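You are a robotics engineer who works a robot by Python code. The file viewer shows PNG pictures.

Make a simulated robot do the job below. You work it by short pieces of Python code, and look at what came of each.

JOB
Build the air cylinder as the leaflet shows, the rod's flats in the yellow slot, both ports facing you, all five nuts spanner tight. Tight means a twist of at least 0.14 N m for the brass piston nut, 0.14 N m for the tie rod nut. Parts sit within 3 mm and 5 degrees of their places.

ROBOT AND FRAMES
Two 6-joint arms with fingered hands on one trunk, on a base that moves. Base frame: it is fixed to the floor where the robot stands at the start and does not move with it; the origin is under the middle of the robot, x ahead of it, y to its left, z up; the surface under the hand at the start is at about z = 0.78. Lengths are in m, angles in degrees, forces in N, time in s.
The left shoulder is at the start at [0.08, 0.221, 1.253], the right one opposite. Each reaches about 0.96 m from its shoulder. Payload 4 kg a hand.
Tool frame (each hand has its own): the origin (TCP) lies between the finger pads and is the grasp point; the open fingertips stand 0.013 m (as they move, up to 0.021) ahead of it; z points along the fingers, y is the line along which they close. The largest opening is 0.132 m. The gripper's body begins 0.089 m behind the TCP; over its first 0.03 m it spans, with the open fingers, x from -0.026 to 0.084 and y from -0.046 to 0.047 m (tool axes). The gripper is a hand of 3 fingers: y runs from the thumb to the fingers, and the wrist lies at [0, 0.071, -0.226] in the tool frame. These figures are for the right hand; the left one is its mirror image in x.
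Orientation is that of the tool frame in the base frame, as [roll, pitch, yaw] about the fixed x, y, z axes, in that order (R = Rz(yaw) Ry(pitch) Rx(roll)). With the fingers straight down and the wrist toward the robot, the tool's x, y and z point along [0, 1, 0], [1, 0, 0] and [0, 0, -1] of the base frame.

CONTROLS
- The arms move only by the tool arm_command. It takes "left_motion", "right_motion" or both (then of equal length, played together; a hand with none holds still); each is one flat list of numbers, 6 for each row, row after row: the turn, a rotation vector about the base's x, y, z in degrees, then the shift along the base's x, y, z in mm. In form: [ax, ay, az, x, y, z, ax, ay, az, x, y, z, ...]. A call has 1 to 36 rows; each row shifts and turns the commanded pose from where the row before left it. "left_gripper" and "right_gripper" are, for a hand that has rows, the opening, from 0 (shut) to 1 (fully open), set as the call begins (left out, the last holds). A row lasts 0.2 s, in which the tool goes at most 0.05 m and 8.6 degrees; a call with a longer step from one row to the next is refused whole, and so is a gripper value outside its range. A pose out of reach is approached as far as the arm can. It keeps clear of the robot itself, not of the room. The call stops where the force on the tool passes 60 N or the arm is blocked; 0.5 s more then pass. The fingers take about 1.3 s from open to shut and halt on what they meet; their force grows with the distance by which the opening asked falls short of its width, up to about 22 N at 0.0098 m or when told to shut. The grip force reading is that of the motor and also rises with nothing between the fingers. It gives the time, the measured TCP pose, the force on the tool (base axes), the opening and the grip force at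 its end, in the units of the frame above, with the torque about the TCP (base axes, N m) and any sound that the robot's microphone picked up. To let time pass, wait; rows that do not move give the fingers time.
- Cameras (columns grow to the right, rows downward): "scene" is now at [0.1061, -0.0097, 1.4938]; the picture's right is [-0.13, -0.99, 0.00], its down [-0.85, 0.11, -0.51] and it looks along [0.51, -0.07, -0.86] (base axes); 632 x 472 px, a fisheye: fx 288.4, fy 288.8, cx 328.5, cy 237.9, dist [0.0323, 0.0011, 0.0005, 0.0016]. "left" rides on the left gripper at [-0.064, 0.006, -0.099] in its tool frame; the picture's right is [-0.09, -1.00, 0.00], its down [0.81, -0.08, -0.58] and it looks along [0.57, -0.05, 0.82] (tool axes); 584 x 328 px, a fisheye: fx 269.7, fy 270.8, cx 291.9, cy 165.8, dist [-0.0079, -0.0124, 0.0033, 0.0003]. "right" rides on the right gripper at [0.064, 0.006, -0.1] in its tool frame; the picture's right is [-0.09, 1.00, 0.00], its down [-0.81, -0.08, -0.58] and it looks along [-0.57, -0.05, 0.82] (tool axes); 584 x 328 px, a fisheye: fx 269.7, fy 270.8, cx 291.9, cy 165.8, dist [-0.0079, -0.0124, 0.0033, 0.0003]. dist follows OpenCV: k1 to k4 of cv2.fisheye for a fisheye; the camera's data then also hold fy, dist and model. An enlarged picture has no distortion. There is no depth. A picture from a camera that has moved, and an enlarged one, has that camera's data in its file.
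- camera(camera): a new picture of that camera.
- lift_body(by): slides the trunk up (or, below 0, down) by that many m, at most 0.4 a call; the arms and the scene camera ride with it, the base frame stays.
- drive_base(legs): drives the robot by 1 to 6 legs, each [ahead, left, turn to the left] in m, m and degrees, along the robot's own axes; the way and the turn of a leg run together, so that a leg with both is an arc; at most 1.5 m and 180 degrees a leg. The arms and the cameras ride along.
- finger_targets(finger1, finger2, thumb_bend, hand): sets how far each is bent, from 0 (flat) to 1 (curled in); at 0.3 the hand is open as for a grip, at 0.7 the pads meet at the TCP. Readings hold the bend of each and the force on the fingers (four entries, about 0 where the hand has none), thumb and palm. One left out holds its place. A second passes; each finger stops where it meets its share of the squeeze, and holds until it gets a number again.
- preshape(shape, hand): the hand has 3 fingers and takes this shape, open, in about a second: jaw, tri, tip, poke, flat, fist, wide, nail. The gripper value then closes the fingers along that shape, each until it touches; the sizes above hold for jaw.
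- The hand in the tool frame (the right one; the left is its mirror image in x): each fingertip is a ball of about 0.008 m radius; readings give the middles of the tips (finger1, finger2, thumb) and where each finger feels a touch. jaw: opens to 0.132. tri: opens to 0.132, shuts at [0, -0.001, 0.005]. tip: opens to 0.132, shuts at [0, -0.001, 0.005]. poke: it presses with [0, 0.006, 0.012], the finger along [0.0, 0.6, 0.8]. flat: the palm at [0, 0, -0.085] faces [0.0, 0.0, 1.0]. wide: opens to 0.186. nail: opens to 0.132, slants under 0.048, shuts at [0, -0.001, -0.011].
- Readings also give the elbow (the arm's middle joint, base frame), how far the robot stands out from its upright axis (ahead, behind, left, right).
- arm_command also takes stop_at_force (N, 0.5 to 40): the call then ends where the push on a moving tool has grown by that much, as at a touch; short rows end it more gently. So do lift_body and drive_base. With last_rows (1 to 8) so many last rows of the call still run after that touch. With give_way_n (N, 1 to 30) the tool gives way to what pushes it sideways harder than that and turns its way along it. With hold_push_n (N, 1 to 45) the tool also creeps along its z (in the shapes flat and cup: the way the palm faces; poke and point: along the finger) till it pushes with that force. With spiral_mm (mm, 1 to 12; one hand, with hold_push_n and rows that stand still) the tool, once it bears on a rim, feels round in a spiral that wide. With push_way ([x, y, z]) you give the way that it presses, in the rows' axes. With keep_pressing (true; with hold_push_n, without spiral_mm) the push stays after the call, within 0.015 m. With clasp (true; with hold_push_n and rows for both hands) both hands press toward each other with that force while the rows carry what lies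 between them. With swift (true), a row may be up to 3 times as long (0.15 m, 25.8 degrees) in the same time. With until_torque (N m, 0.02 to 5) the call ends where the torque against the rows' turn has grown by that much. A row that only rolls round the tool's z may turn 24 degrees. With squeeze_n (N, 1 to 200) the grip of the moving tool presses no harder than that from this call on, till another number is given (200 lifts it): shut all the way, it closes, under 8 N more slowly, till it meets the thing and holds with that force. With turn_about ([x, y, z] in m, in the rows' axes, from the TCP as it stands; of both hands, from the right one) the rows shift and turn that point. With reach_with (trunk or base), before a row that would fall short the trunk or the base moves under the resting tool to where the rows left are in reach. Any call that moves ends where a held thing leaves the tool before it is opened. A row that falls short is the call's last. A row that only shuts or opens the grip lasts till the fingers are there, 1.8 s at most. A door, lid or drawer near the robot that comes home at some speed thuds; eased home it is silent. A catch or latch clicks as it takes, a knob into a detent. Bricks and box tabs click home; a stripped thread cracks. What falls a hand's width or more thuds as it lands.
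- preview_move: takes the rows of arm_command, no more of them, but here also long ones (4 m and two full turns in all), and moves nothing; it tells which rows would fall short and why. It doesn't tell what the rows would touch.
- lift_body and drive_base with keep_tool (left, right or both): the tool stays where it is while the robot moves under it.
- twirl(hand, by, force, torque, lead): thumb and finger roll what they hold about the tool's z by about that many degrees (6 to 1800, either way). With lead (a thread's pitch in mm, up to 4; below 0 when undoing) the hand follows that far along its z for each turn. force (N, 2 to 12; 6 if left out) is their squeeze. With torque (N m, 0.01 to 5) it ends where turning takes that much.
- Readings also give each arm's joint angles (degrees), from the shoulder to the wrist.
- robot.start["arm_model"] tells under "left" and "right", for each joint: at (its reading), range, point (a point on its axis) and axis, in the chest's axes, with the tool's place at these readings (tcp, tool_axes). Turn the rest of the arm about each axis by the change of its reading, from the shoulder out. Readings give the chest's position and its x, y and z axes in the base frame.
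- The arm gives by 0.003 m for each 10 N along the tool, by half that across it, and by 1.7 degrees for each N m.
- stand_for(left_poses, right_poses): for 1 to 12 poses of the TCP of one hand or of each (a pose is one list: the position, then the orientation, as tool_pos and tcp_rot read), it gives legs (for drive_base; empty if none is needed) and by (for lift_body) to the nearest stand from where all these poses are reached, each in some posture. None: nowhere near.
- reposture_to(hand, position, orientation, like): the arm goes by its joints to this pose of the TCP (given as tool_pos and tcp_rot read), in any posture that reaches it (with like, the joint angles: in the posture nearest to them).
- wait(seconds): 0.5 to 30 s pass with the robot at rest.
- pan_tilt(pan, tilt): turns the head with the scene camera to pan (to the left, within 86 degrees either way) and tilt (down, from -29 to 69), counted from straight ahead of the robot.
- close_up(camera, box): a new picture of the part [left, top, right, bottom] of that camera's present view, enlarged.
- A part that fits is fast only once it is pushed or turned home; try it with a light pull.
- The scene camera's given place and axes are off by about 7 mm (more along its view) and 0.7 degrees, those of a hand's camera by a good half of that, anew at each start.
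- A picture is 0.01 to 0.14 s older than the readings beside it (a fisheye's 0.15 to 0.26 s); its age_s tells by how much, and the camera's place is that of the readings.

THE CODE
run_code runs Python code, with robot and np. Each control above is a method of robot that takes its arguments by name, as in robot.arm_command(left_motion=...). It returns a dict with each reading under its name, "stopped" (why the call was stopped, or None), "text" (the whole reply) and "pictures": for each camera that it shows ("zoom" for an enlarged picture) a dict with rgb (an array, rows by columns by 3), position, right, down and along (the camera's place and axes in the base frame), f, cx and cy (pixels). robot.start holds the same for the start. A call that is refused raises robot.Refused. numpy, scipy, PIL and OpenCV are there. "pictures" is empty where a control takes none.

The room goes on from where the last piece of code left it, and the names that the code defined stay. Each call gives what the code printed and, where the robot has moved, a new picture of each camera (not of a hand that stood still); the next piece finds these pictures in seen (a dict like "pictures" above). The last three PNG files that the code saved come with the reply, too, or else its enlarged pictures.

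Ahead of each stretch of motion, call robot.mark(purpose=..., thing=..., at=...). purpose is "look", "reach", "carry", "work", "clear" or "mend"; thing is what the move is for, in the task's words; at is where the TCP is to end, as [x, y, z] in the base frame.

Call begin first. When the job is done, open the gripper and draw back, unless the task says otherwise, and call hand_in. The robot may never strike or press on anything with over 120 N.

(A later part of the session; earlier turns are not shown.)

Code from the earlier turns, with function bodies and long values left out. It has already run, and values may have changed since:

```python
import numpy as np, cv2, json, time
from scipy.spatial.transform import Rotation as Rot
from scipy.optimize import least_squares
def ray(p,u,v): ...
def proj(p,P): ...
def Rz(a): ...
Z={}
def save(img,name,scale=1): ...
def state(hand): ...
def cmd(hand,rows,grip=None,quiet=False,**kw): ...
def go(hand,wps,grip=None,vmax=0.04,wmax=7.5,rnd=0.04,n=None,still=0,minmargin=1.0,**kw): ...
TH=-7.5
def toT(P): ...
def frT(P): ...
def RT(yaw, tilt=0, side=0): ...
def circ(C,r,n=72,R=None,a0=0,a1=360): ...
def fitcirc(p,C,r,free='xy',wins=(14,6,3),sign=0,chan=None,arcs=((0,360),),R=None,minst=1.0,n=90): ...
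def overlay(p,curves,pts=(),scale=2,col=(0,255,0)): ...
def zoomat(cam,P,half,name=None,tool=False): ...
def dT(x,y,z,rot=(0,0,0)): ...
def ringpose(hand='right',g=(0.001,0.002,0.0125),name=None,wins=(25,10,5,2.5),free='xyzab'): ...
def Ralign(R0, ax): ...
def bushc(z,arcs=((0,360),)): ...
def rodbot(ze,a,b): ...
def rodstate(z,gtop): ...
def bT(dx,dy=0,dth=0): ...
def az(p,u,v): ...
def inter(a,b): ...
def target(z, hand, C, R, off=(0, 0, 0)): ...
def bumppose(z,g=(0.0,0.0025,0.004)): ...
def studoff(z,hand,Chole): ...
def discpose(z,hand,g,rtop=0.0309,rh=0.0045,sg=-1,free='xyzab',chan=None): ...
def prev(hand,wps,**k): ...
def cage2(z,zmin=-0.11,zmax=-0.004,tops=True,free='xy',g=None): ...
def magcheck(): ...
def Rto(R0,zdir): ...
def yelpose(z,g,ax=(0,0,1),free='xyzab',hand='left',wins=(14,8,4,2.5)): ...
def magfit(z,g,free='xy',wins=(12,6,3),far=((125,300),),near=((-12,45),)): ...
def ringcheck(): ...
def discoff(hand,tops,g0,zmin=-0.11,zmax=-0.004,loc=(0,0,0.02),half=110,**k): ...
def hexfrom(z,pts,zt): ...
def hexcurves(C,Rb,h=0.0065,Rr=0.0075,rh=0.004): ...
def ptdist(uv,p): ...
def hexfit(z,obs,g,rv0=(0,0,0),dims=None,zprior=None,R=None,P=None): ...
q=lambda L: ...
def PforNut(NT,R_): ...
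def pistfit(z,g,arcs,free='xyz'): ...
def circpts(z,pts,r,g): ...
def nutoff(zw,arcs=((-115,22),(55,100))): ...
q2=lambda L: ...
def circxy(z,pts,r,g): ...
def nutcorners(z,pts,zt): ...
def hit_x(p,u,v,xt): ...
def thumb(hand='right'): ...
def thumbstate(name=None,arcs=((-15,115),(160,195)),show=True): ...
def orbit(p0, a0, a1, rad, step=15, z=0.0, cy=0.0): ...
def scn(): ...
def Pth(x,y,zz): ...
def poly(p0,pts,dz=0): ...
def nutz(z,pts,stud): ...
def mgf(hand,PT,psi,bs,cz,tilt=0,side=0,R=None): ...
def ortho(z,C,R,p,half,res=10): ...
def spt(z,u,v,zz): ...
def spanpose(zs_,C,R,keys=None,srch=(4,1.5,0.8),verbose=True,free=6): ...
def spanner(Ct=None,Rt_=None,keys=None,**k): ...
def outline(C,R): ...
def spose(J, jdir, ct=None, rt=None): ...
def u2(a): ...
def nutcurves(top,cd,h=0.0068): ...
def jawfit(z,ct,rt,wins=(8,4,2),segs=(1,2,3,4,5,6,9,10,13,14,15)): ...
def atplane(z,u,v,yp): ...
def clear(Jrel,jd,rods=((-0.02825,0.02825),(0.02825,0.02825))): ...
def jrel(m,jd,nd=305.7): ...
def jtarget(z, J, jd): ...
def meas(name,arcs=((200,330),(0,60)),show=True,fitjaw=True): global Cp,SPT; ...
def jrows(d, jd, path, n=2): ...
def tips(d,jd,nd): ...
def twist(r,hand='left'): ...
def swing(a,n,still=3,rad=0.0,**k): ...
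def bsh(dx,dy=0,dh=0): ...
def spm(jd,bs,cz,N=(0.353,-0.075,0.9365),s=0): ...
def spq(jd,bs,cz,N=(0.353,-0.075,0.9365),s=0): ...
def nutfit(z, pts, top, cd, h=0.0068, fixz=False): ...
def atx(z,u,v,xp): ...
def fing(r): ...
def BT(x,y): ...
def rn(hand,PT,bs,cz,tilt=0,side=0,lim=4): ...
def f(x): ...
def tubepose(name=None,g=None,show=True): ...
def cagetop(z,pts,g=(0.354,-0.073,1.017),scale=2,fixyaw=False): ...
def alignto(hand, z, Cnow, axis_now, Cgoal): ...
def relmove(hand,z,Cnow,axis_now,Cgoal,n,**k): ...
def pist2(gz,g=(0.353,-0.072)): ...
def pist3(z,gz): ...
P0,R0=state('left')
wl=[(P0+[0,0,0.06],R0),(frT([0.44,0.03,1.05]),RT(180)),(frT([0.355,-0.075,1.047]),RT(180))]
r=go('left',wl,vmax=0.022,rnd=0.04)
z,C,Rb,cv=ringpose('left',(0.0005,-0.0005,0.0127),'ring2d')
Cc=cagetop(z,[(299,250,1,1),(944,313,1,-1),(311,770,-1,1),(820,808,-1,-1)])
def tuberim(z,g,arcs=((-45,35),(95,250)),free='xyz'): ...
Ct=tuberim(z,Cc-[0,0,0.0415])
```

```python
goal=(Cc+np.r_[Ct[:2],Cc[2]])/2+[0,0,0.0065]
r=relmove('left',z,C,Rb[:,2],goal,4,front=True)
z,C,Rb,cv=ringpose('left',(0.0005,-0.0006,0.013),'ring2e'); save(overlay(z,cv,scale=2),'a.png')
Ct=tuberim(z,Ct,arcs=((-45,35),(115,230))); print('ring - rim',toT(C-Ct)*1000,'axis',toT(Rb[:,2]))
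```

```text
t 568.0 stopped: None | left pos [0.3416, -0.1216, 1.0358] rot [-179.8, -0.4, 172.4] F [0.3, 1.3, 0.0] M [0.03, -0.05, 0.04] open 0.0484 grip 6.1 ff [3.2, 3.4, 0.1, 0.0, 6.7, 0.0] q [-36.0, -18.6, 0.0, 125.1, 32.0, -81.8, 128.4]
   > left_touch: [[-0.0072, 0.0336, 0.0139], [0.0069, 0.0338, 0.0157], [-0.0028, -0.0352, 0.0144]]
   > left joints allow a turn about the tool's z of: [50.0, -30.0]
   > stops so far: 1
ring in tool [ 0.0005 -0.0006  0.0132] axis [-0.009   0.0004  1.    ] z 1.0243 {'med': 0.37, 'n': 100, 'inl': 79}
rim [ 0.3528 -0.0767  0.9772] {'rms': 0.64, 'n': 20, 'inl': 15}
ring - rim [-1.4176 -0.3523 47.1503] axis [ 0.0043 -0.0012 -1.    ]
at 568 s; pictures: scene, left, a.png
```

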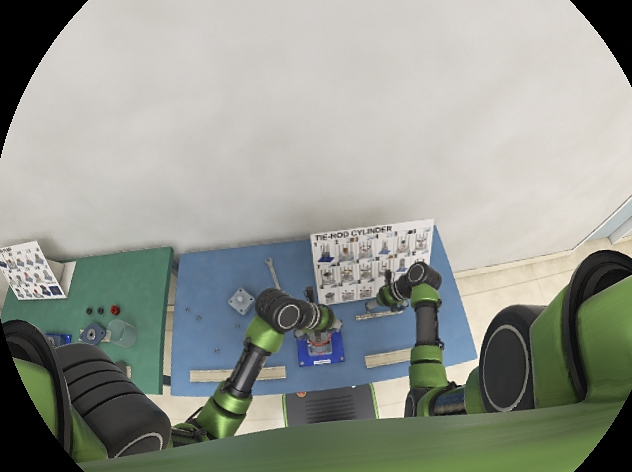

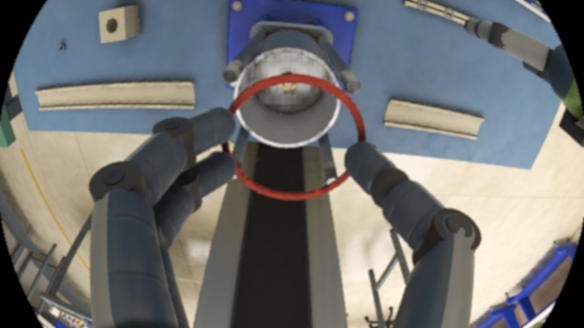

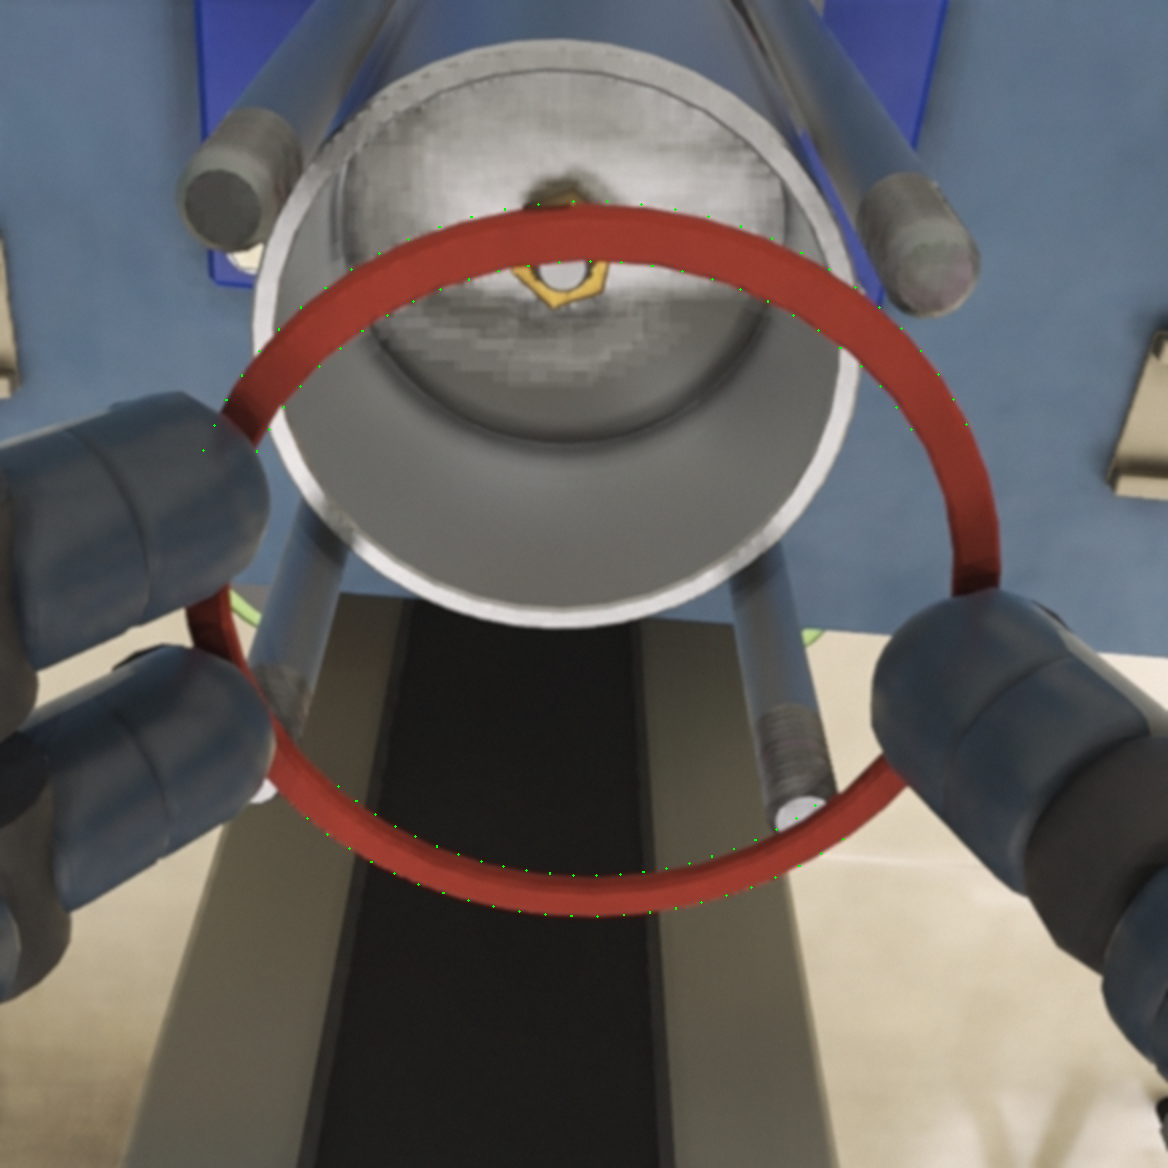

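```python
Cc=cagetop(z,[(222,204,1,1),(935,275,1,-1),(802,817,-1,-1)])
Ct=tuberim(z,Cc-[0,0,0.042],arcs=((-45,35),(115,230))); print('ring - cage',toT(C-Cc)*1000,'ring - rim',toT(C-Ct)*1000)
```

```text
cage top [ 0.3539 -0.0734  1.0174] yaw -0.44 res 1.1
rim [ 0.3544 -0.0733  0.9752] {'rms': 0.24, 'n': 84, 'inl': 84}
ring - cage [-2.4586 -3.6167  6.9135] ring - rim [-3.0138 -3.7929 49.1636]
at 568 s; pictures: none, as the robot has not moved
```

```python
def ringstate(name):
    global Ct
    z,C,Rb,cv=ringpose('left',(0.0005,-0.0006,0.0131),name); best=None
    for dx in (-0.003,0,0.003):
        for dy in (-0.003,0,0.003):
            c,_,i=fitcirc(z,Ct+frT([dx,dy,0]),0.0344,'xy',wins=(10,5),arcs=((-45,35),(115,230)),sign=-1,chan=(1,0.3,0),n=160)
            if best is None or i['inl']>best[0]: best=(i['inl'],c)
    Ct=tuberim(z,best[1],arcs=((-45,35),(115,230))); d=toT(C-Ct)*1000; print('ring - rim',d.round(1)); save(overlay(z,cv+[circ(Ct,0.0344,90)],scale=2),'a.png'); return z,C,Rb,d
r=cmd('left',dT(2.7/6,3.7/6,-0.3)*6)
z,C,Rb,d=ringstate('ring2f')
```

```text
t 569.3 stopped: None | left pos [0.3437, -0.1192, 1.0346] rot [-179.8, -0.3, 172.4] F [0.3, 0.9, 0.5] M [-0.01, -0.01, -0.01] open 0.0484 grip 6.2 ff [3.2, 3.4, 0.0, 0.0, 6.8, 0.1] q [-35.1, -18.7, 0.0, 125.0, 32.4, -82.1, 127.5]
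   > left_touch: [[-0.0071, 0.0348, 0.014], [0.0064, 0.0341, 0.0154], [-0.0031, -0.0349, 0.0149]]
   > left joints allow a turn about the tool's z of: [50.0, -30.0]
   > stops so far: 1
ring in tool [ 0.0005 -0.0006  0.0131] axis [-0.0108 -0.0007  0.9999] z 1.0226 {'med': 0.52, 'n': 103, 'inl': 80}
rim [ 0.3547 -0.073   0.976 ] {'rms': 0.24, 'n': 84, 'inl': 84}
ring - rim [-1.4 -1.1 46.6]
at 569 s; pictures: scene, left, a.png
```

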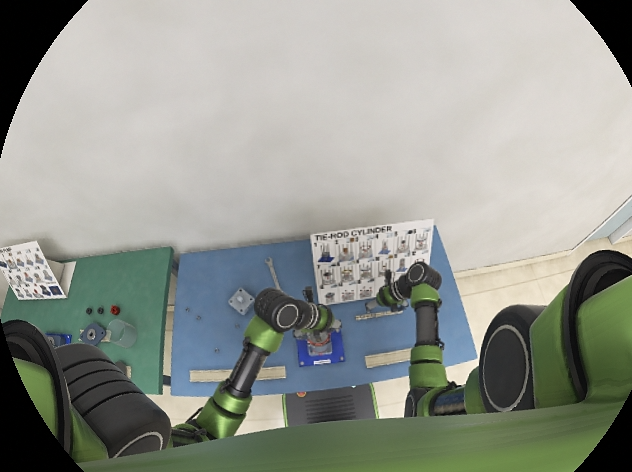

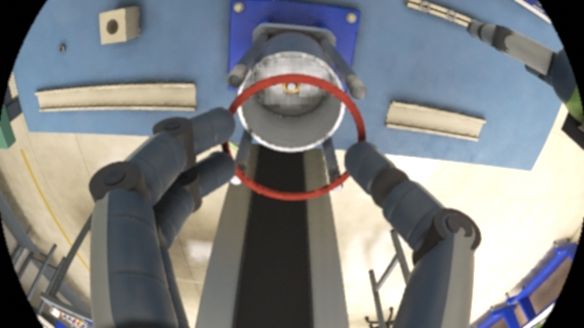

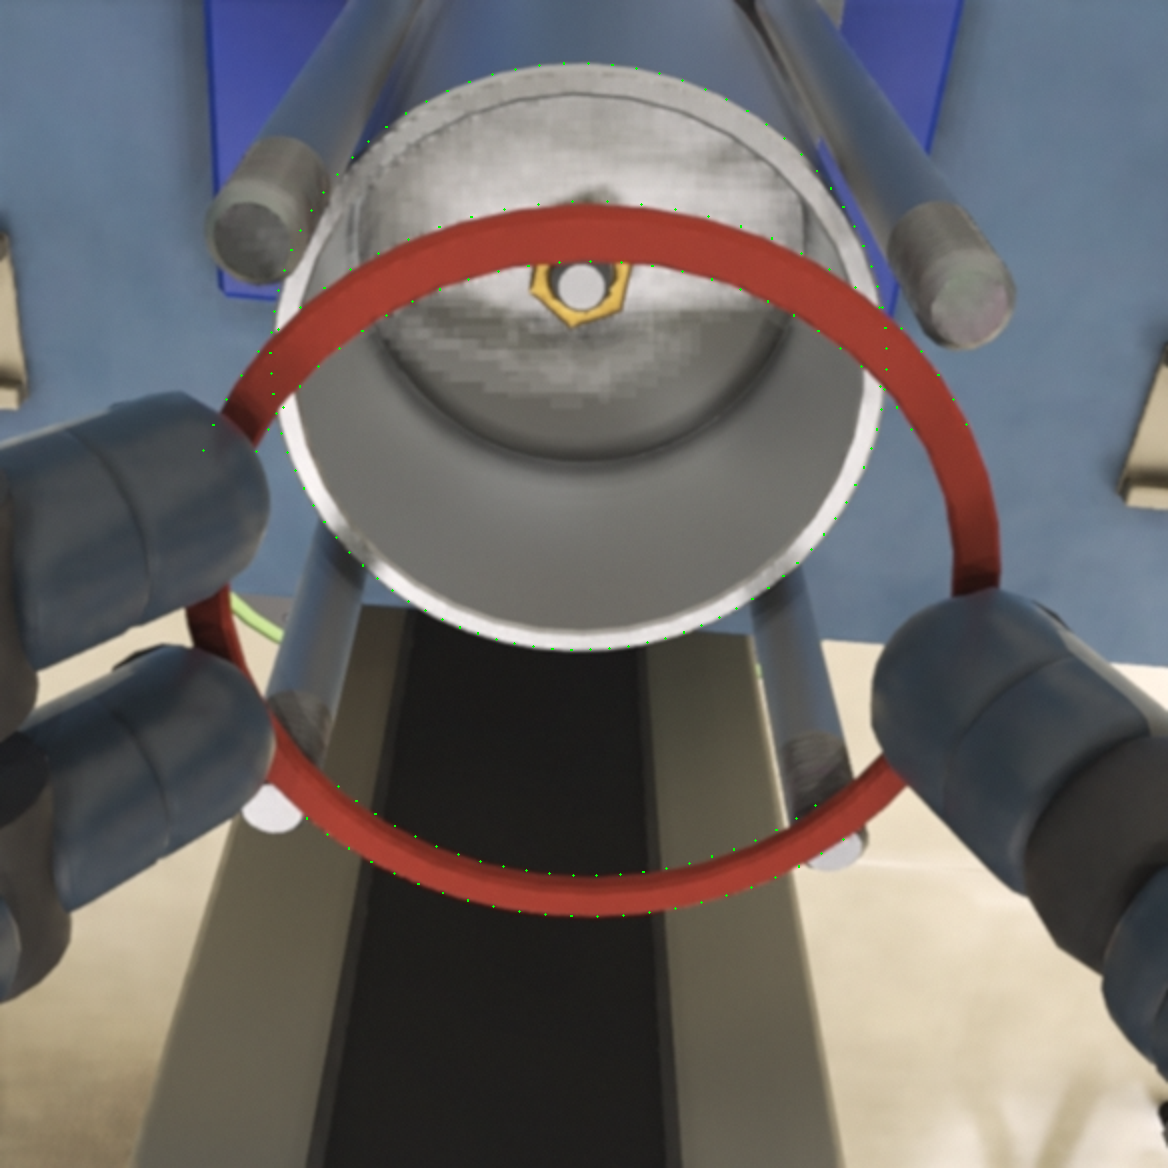

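```python
r=cmd('left',dT(0.33,0.37,-0.3)*3+dT(0,0,-1)*7,stop_at_force=2.5)
z,C,Rb,d=ringstate('ring2g')
```

```text
t 571.7 stopped: stopped in row 9 (left hand): the force on the tool changed by as much as was asked; the commanded pose now lies on the row's line, as far along as the tool got | left pos [0.3447, -0.1186, 1.0307] rot [-179.8, -0.3, 172.4] F [0.1, -0.1, 1.3] M [0.04, -0.03, 0.0] open 0.0484 grip 5.8 ff [5.1, 3.4, 0.1, 0.0, 6.8, 0.0] q [-34.7, -18.8, 0.0, 124.4, 32.5, -81.8, 126.7]
   > left_touch: [[-0.0084, 0.0328, 0.0142], [0.0069, 0.0337, 0.0151], [-0.0022, -0.0362, 0.014]]
   > left joints allow a turn about the tool's z of: [50.0, -30.0]
   > stops so far: 1
   > stopped in row 9 (left hand): the force on the tool changed by as much as was asked; the commanded pose now lies on the row's line, as far along as the tool got
ring in tool [ 0.0005 -0.0009  0.0133] axis [-0.0631 -0.0035  0.998 ] z 1.019 {'med': 0.46, 'n': 101, 'inl': 77}
rim [ 0.354  -0.0739  0.977 ] {'rms': 0.2, 'n': 84, 'inl': 84}
ring - rim [ 0.8  1.1 42. ]
at 572 s; pictures: scene, left, a.png
```

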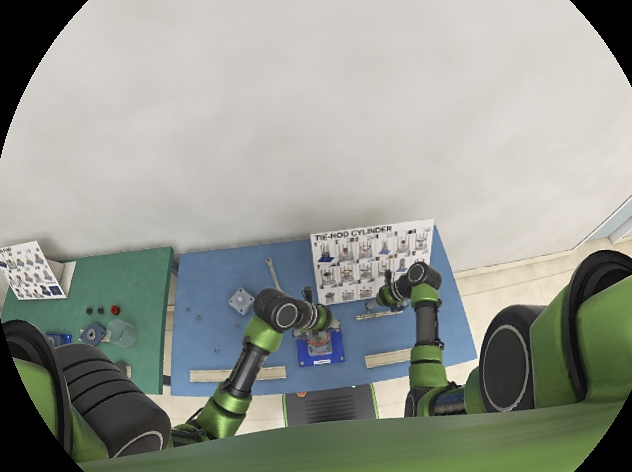

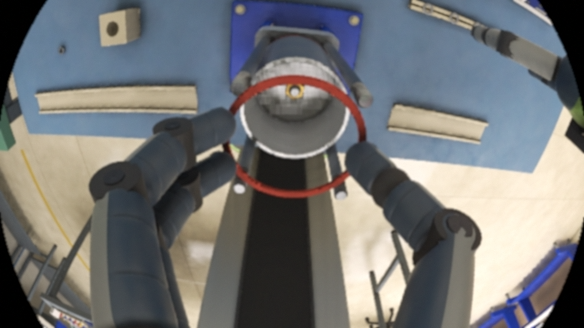

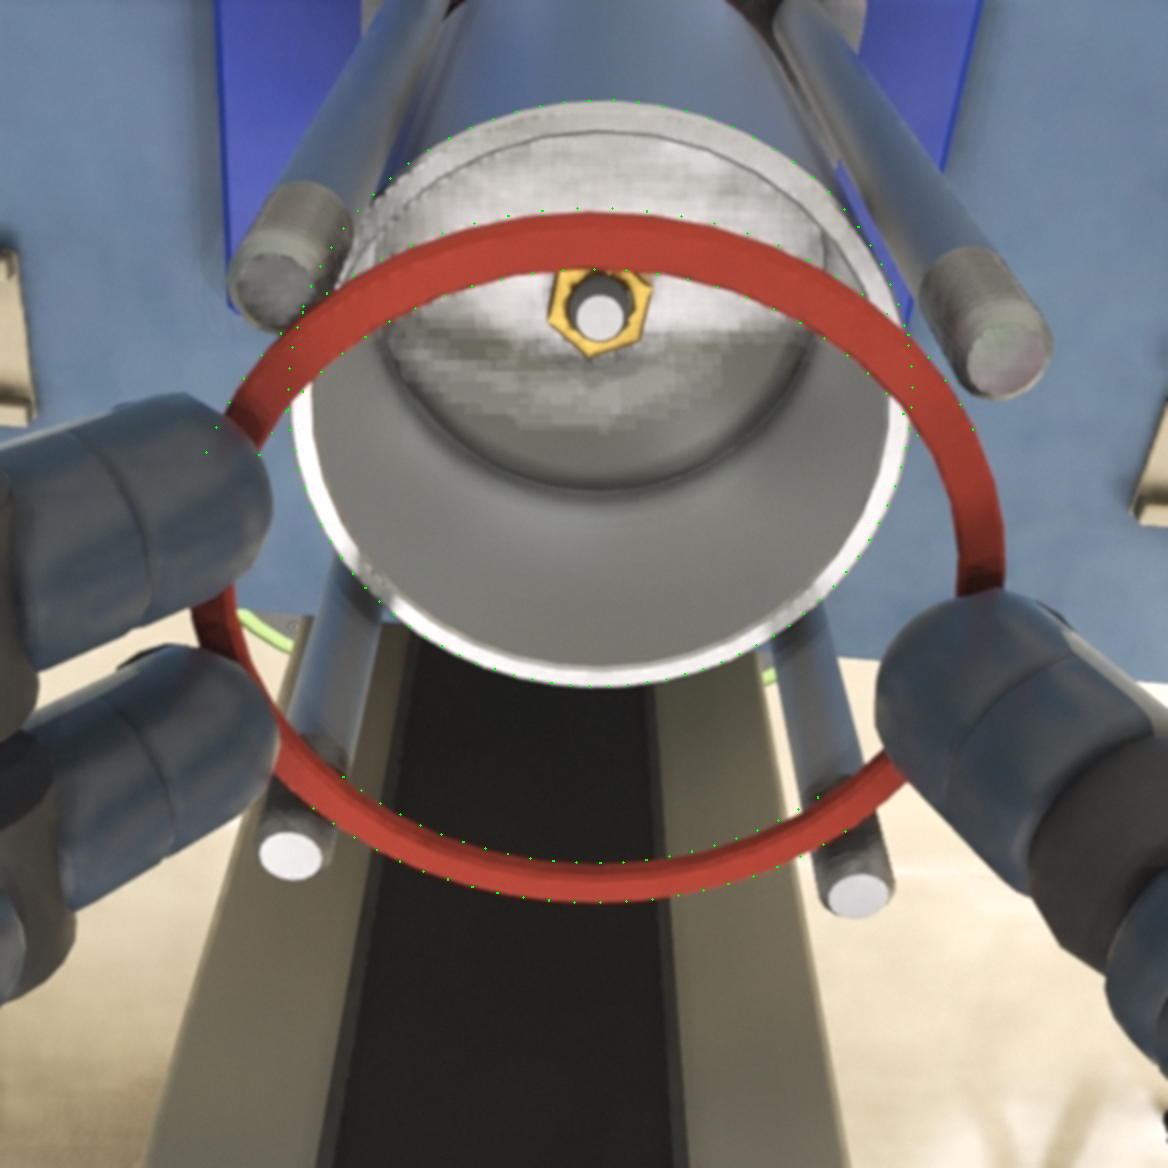

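```python
r=cmd('left',dT(-0.33,-0.36,0)*3)
z,C,Rb,d=ringstate('ring2h')
```

```text
t 572.6 stopped: None | left pos [0.3442, -0.1183, 1.03] rot [-179.8, -0.3, 172.4] F [0.7, 0.8, -0.2] M [0.05, 0.02, -0.01] open 0.0484 grip 5.8 ff [3.6, 3.6, 0.0, 0.0, 6.5, 0.0] q [-35.0, -18.9, 0.0, 124.4, 32.5, -81.6, 126.9]
   > left_touch: [[-0.0071, 0.0333, 0.014], [0.0075, 0.0343, 0.0154], [-0.0014, -0.0356, 0.0141]]
   > left joints allow a turn about the tool's z of: [50.0, -30.0]
   > stops so far: 1
ring in tool [ 0.0005 -0.0009  0.0133] axis [-0.0603 -0.0038  0.9982] z 1.0176 {'med': 0.51, 'n': 102, 'inl': 79}
rim [ 0.3529 -0.0752  0.9755] {'rms': 0.23, 'n': 84, 'inl': 84}
ring - rim [ 0.8  1.  42.1]
at 573 s; pictures: scene, a.png
```

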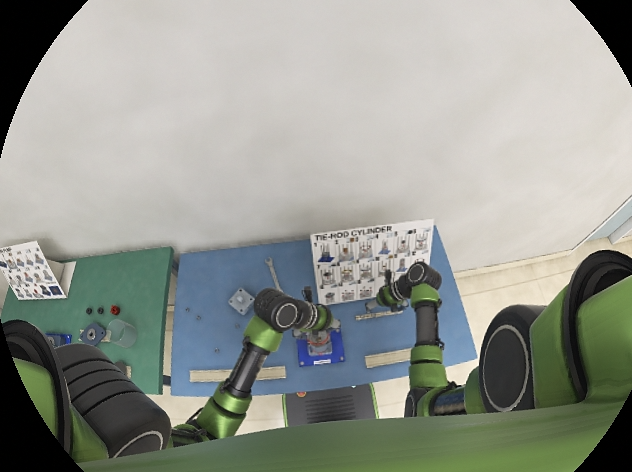

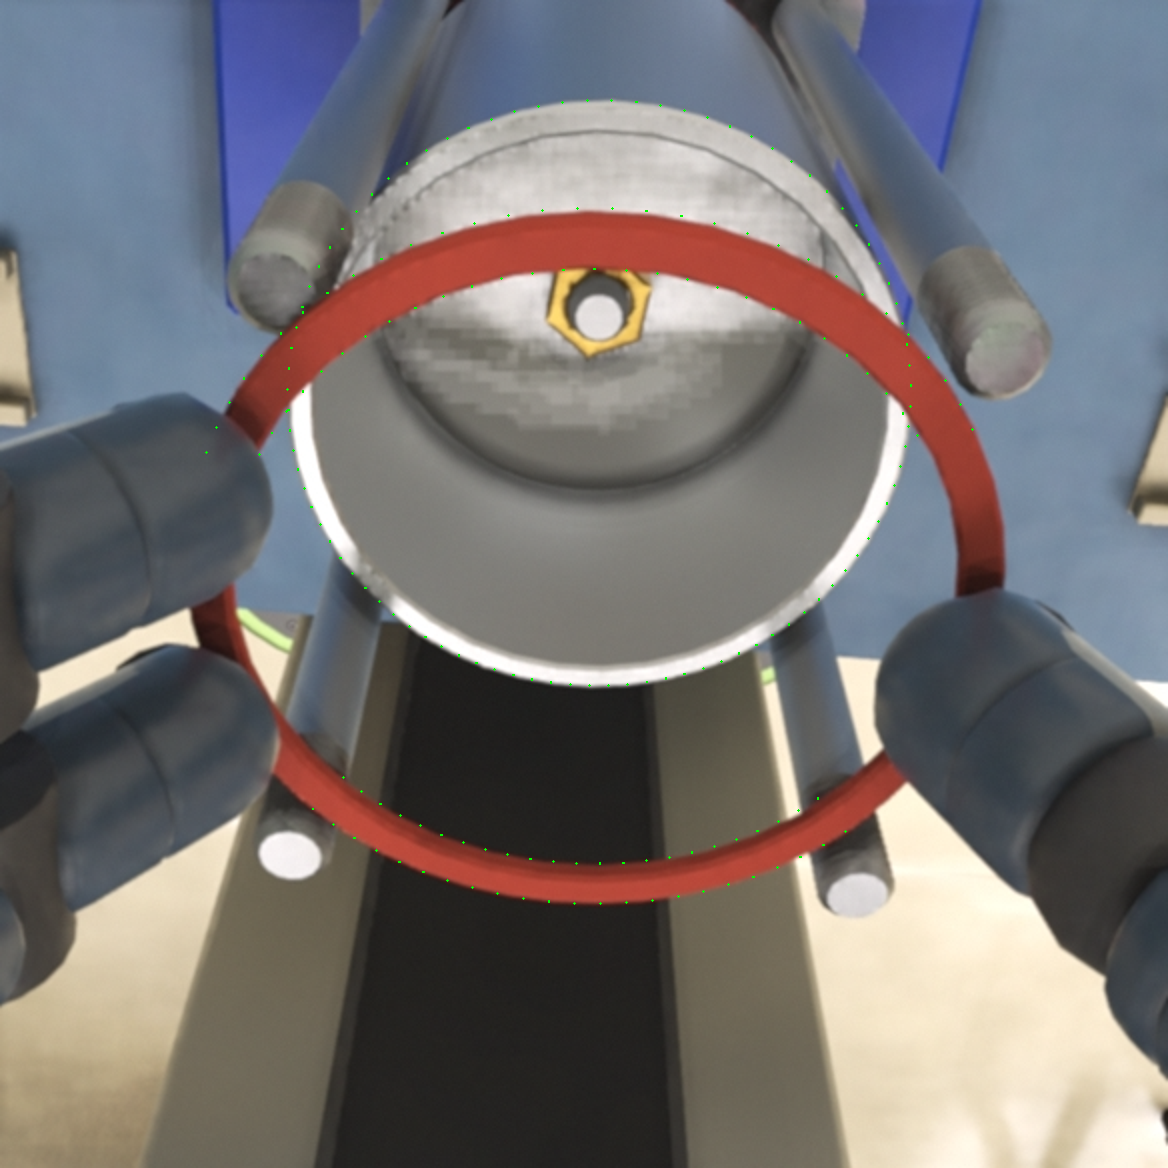

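```python
r=cmd('left',dT(-0.27,-0.3,0)*4)
z,C,Rb,d=ringstate('ring2i')
```

```text
t 573.8 stopped: None | left pos [0.3414, -0.1188, 1.0304] rot [-179.8, -0.3, 172.4] F [0.1, -0.4, -0.3] M [0.02, -0.01, 0.0] open 0.0485 grip 6.0 ff [3.6, 3.6, 0.1, 0.1, 6.5, 0.1] q [-35.3, -18.9, 0.0, 124.5, 32.4, -81.4, 127.2]
   > left_touch: [[-0.0083, 0.0332, 0.0143], [0.0072, 0.0345, 0.0156], [-0.0018, -0.0362, 0.0137]]
   > left joints allow a turn about the tool's z of: [50.0, -30.0]
   > stops so far: 1
ring in tool [ 0.0005 -0.0008  0.0132] axis [-0.046  -0.0061  0.9989] z 1.0189 {'med': 0.51, 'n': 103, 'inl': 76}
rim [ 0.3537 -0.0757  0.9764] {'rms': 0.23, 'n': 84, 'inl': 84}
ring - rim [-0.7 -1.  42.5]
at 574 s; pictures: scene, a.png
```

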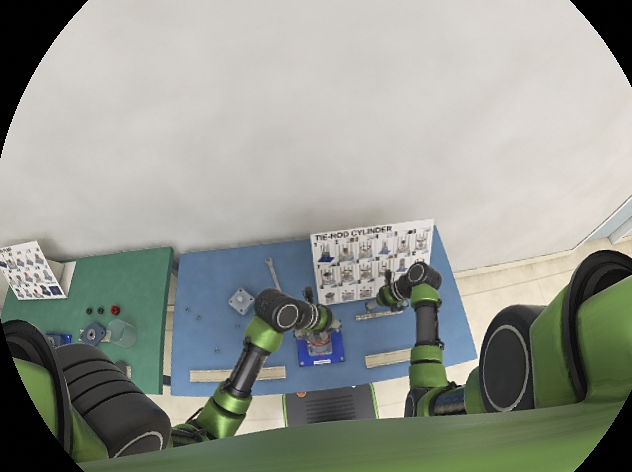

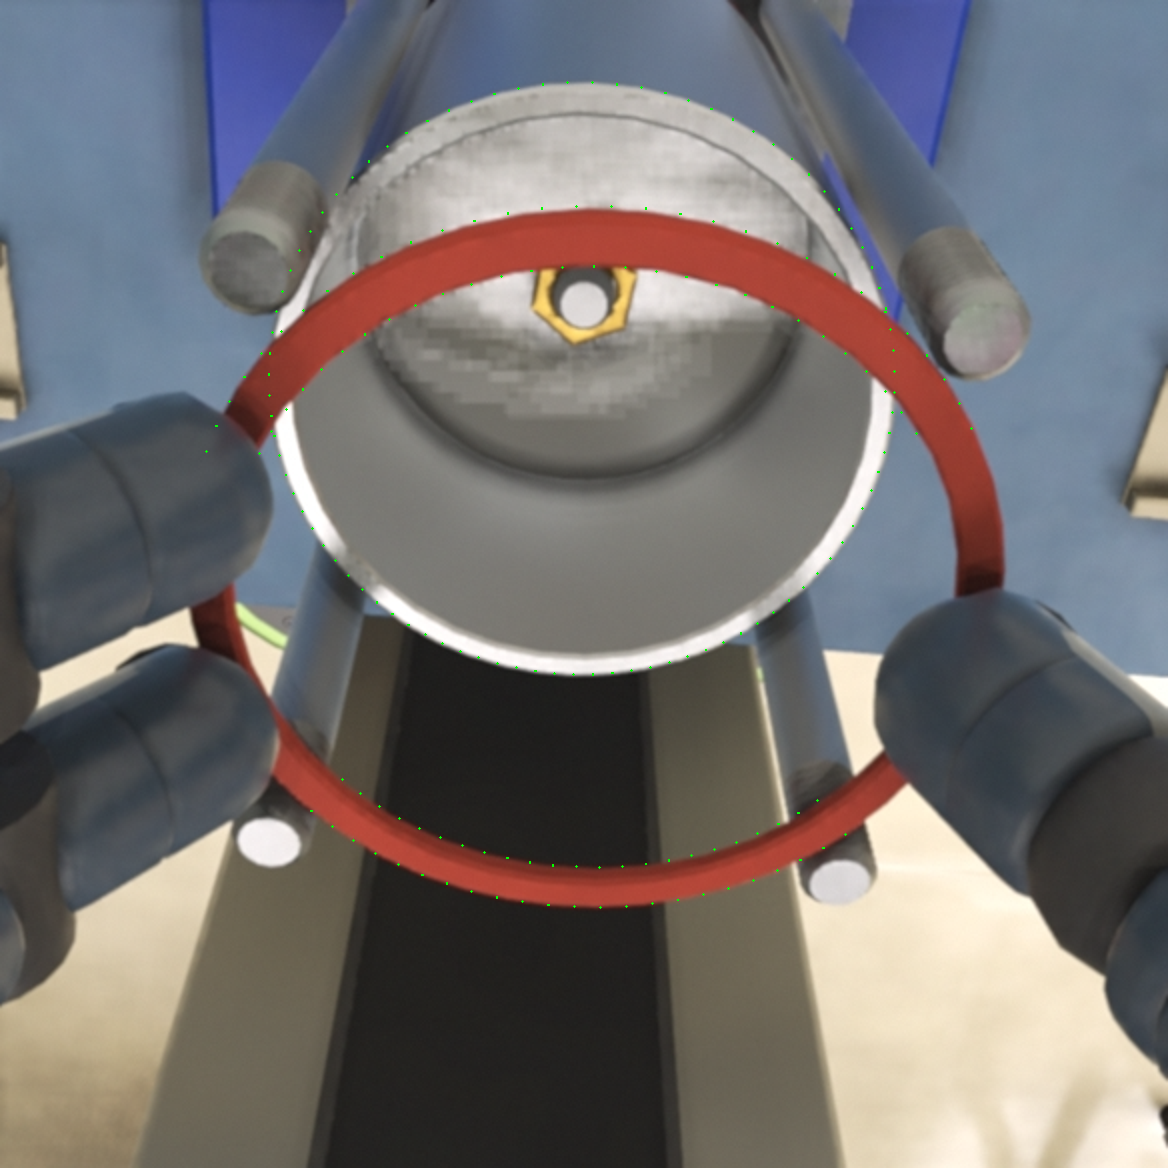

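```python
r=cmd('left',dT(0.05,0.3,-0.3)*2+dT(0,0,-1)*8,stop_at_force=2.5)
z,C,Rb,d=ringstate('ring2j')
```

```text
t 576.2 stopped: None | left pos [0.3426, -0.1188, 1.0212] rot [-179.8, -0.3, 172.4] F [-0.7, -0.1, 0.5] M [0.04, -0.02, 0.0] open 0.0485 grip 5.9 ff [3.6, 3.6, 0.1, 0.0, 6.5, 0.0] q [-35.2, -19.2, 0.0, 123.2, 32.6, -80.2, 126.3]
   > left_touch: [[-0.008, 0.0323, 0.0133], [0.0063, 0.0339, 0.0153], [-0.0022, -0.036, 0.014]]
   > left joints allow a turn about the tool's z of: [50.0, -30.0]
   > stops so far: 1
ring in tool [ 0.0006 -0.0008  0.0135] axis [-0.0419 -0.006   0.9991] z 1.01 {'med': 0.49, 'n': 100, 'inl': 73}
rim [ 0.3547 -0.0737  0.9759] {'rms': 0.21, 'n': 84, 'inl': 84}
ring - rim [-1.6 -0.4 34.1]
at 576 s; pictures: scene, left, a.png
```

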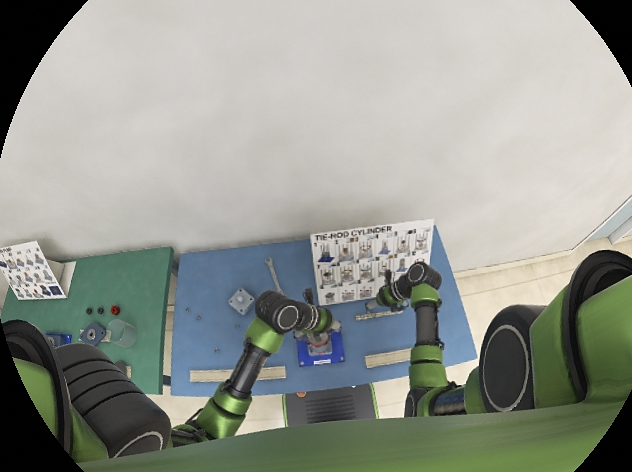

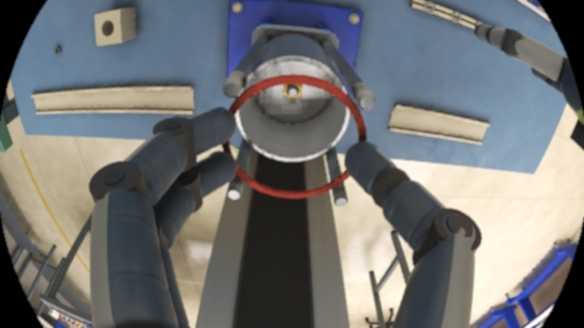

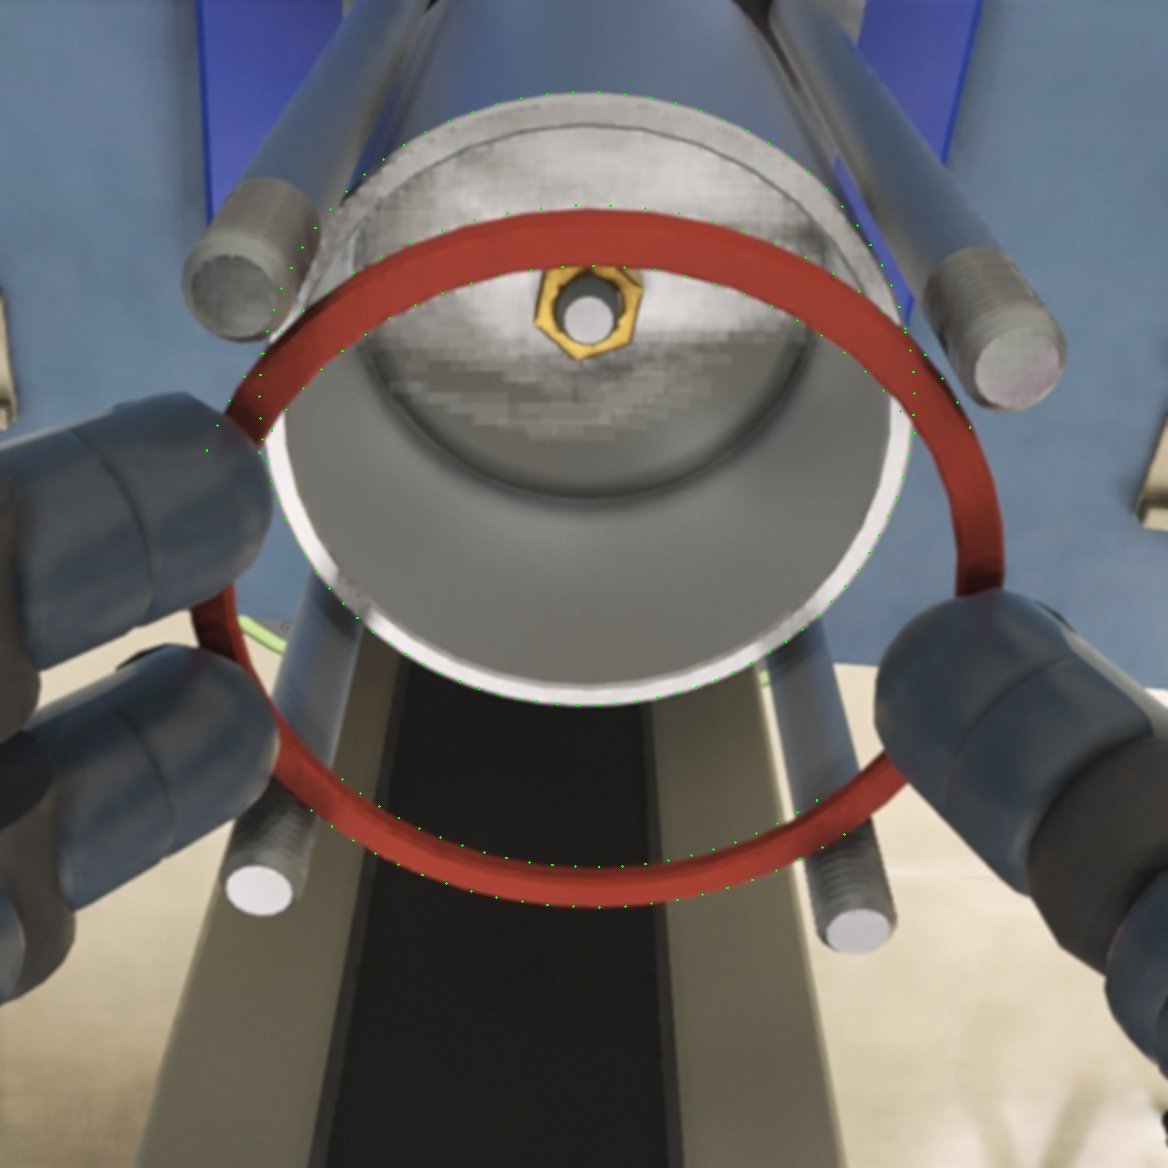

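```python
r=cmd('left',dT(0.3,0.1,-1.5)*2+dT(0,0,-2.5)*10+dT(0,0,-1)*4,stop_at_force=2.5)
z,C,Rb,cv=ringpose('left',(0.0005,-0.0007,0.0133),'ring2k'); save(overlay(z,cv,scale=2),'a.png'); print(toT(C))
```

```text
t 580.9 stopped: stopped in row 16 (left hand): the force on the tool changed by as much as was asked; the commanded pose now lies on the row's line, as far along as the tool got | left pos [0.3432, -0.1171, 0.9912] rot [180.0, -0.5, 172.5] F [-0.3, -0.1, 0.4] M [-0.02, 0.02, 0.02] open 0.0485 grip 5.4 ff [3.2, 3.8, 0.0, 0.0, 6.8, 0.1] q [-35.1, -19.4, 0.0, 118.2, 33.1, -76.1, 123.5]
   > left_touch: [[-0.0073, 0.0331, 0.0134], [0.0065, 0.0336, 0.0153], [-0.0014, -0.036, 0.0142]]
   > left joints allow a turn about the tool's z of: [60.0, -30.0]
   > stops so far: 1
   > stopped in row 16 (left hand): the force on the tool changed by as much as was asked; the commanded pose now lies on the row's line, as far along as the tool got
ring in tool [ 0.0005 -0.0008  0.0135] axis [-0.0002 -0.0022  1.    ] z 0.9796 {'med': 0.66, 'n': 93, 'inl': 63}
[ 0.3537 -0.0746  0.9796]
at 581 s; pictures: scene, left, a.png
```

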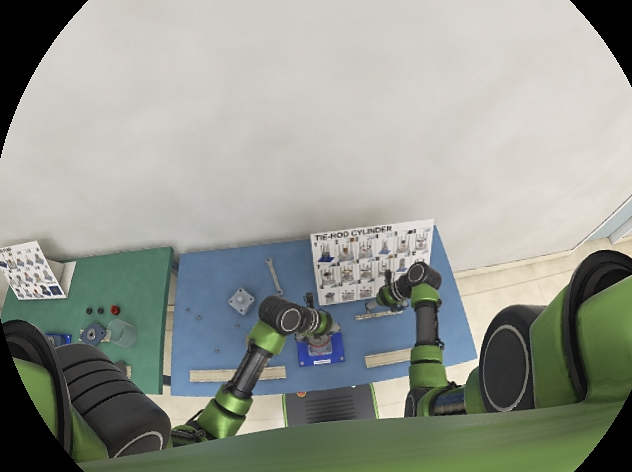

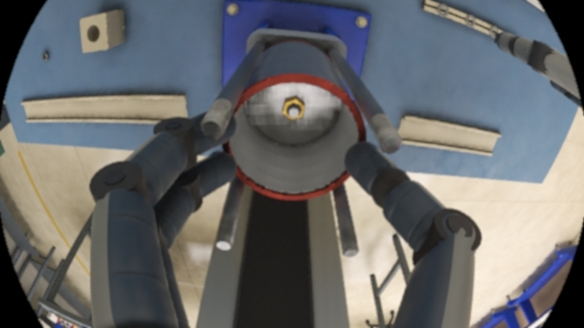

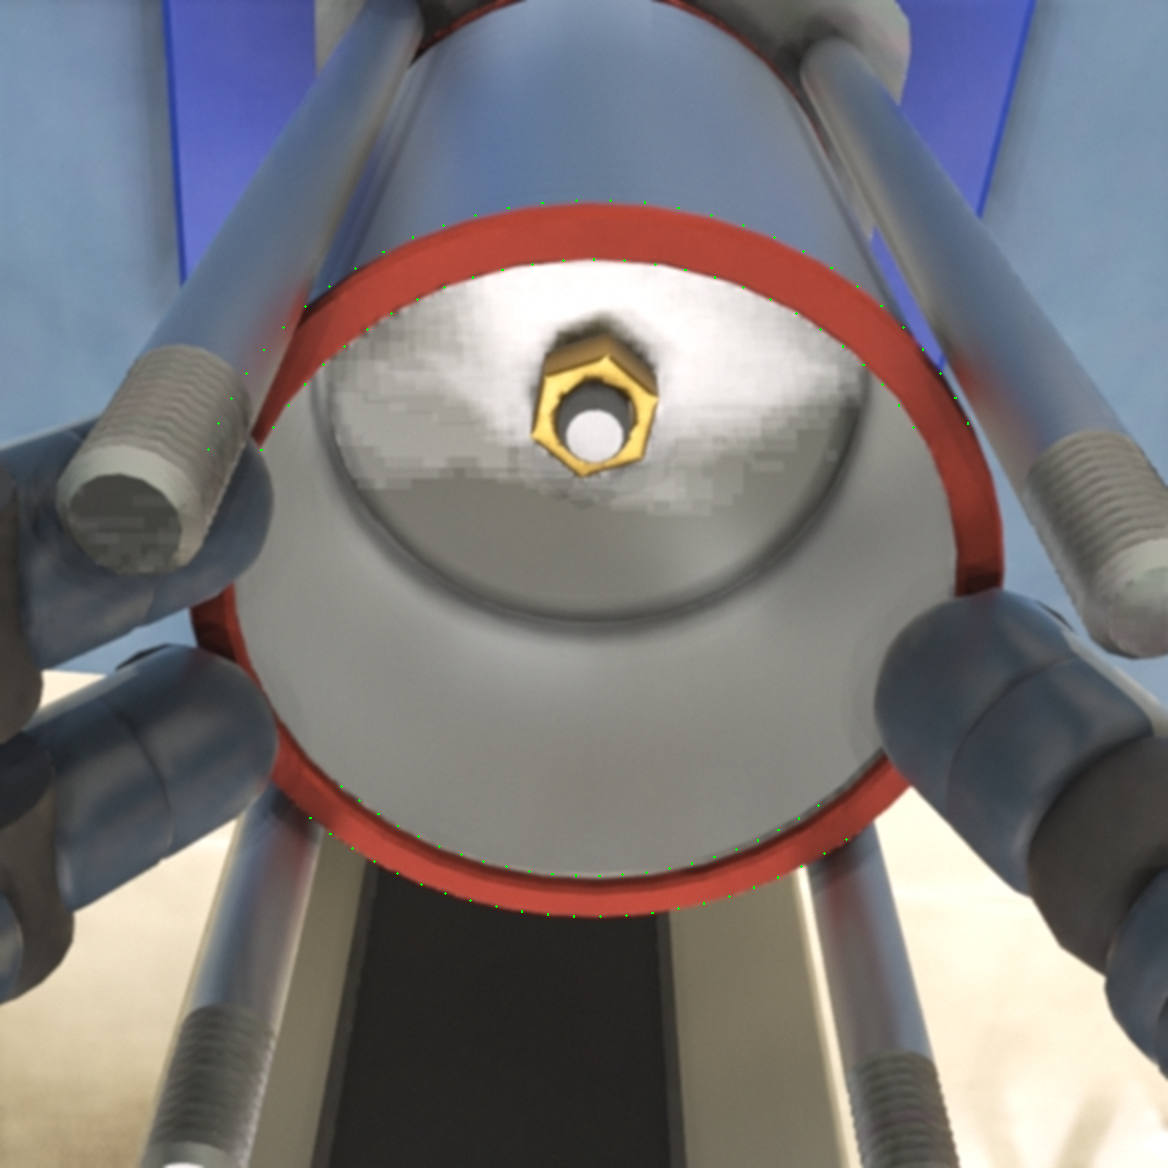

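```python
robot.mark(purpose="clear",thing="second red ring",at=(state('left')[0]+[0,0,0.06]).tolist())
r=cmd('left',dT(0,0,0)+dT(0,0,0.5)+dT(0,0,2)+dT(0,0,6)+dT(0,0,12)*4,grip=0.45,squeeze_n=200)
z=zoomat('left',frT([0.354,-0.074,0.98]),70,'ring2l'); save(z,'a.png')
zs=zoomat('scene',frT([0.556,0.198,0.81]),18,'cap_s'); save(zs,'b.png')
save(Z['l78_cap'],'c.png')
```

```text
t 583.8 stopped: None | left pos [0.3434, -0.1185, 1.0462] rot [180.0, -0.4, 172.4] F [-0.7, 0.2, 0.1] M [0.01, 0.03, -0.01] open 0.0592 grip 0.0 ff [0.1, 0.0, 0.0, 0.0, 0.0, 0.0] q [-35.1, -18.2, 0.0, 126.7, 32.3, -84.1, 128.7]
   > left joints allow a turn about the tool's z of: [40.0, -30.0]
   > stops so far: 1
at 584 s; pictures: scene, left, a.png, b.png, c.png
```

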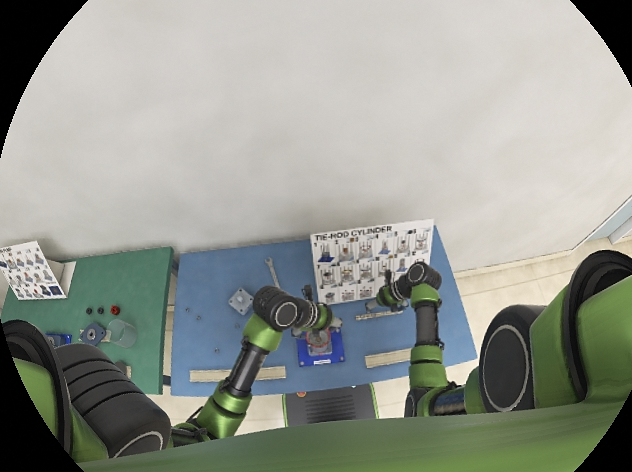

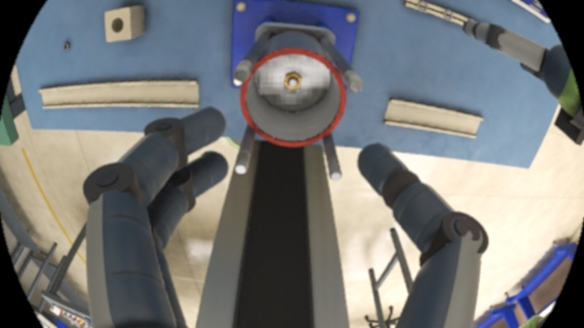

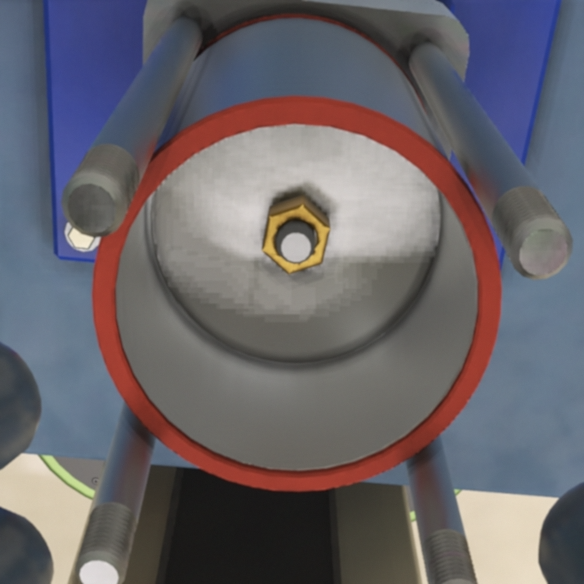

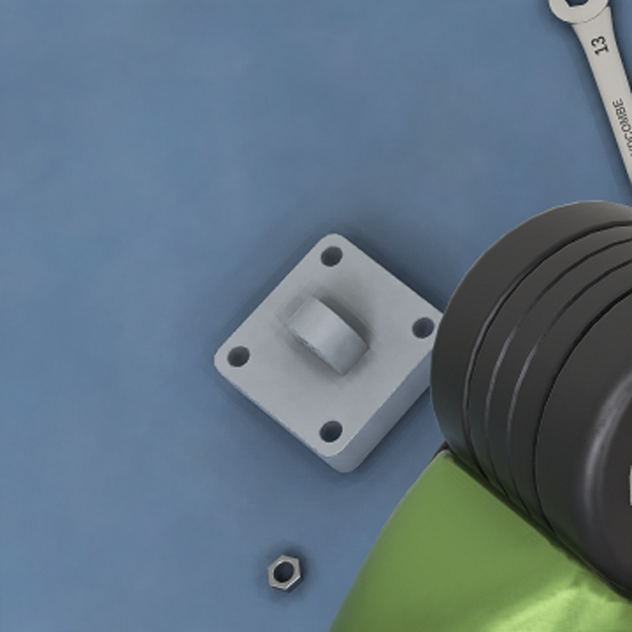

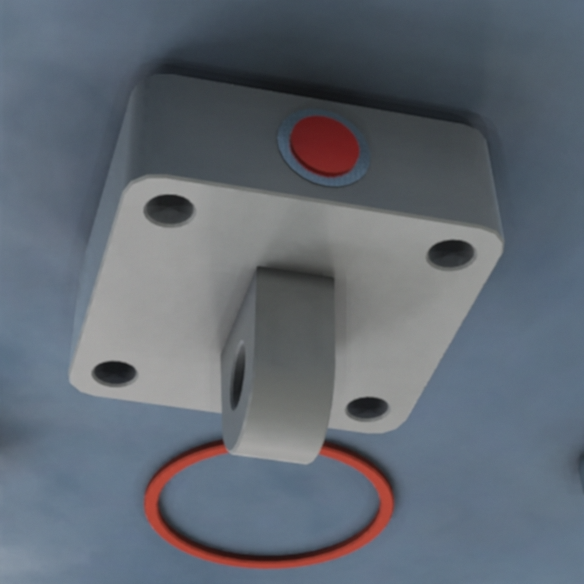

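```python
def capfit(z,pts,g,yaw,scale=1,free6=False,w=0.0):
    # pts: (u,v,sx,sy) with +x toward the port
    def un(x): return np.array(g)+x[:3]/1000,Rz(TH+yaw+x[3])@Rot.from_rotvec(np.radians([x[4],x[5],0])).as_matrix()
    def f(x):
        c,R=un(x); return np.concatenate([proj(z,c+R@np.array([sx*0.02825,sy*0.02825,0]))-((u+0.5)/scale-0.5,(v+0.5)/scale-0.5) for u,v,sx,sy in pts]+[x[4:]*(w if free6 else 100)])
    s=least_squares(f,np.zeros(6)); c,R=un(s.x); print('cap top',toT(c),'port dir',round(yaw+s.x[3],1),'tilt',s.x[4:].round(2),'res',np.abs(s.fun).max().round(2)); return c,R
z=Z['l78_cap']
CP,RP=capfit(z,[(169,209,1,1),(450,254,1,-1),(114,373,-1,1),(367,408,-1,-1)],frT([0.556,0.198,0.81]),50)
def onplane(z,u,v,c,R,k,val):
    o=R.T@(np.array(z['position'])-c); d=R.T@ray(z,u,v); return (o+d*(val-o[k])/d[k])*1000
print('lug base',onplane(z,258,267,CP,RP,2,0).round(1),onplane(z,334,279,CP,RP,2,0).round(1),'edge',onplane(z,300,195,CP,RP,2,0).round(1),onplane(z,100,270,CP,RP,2,0).round(1))
print('side bottom',onplane(z,320,99,CP,RP,0,0.0375).round(1),'port',onplane(z,323,148,CP,RP,0,0.0375).round(1),'hole w',onplane(z,144,207,CP,RP,2,0).round(1),onplane(z,194,212,CP,RP,2,0).round(1))
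print('lug top',onplane(z,270,459,CP,RP,0,-0.008).round(1),'eye',onplane(z,238,375,CP,RP,1,0.007).round(1))
c2,R2=capfit(Z['cap_s'],[(331,256,1,-1),(238,356,1,1),(423,328,-1,-1),(331,431,-1,1)],frT([0.556,0.198,0.81]),50)
```

```text
cap top [0.552  0.1978 0.8151] port dir 46.5 tilt [-0. -0.] res 0.95
lug base [15.   7.4  0. ] [14.8 -8.4  0. ] edge [38.3  5.1  0. ] [ 6.6 37.7  0. ]
side bottom [ 37.5  -0.3 -25.8] port [ 37.5  -0.3 -13. ] hole w [27.8 33.1  0. ] [28.6 23.5  0. ]
lug top [-8.  -0.5 25.9] eye [-3.3  7.  12.2]
cap top [0.5439 0.1948 0.8037] port dir 46.8 tilt [ 0. -0.] res 0.26
at 584 s; pictures: none, as the robot has not moved
```

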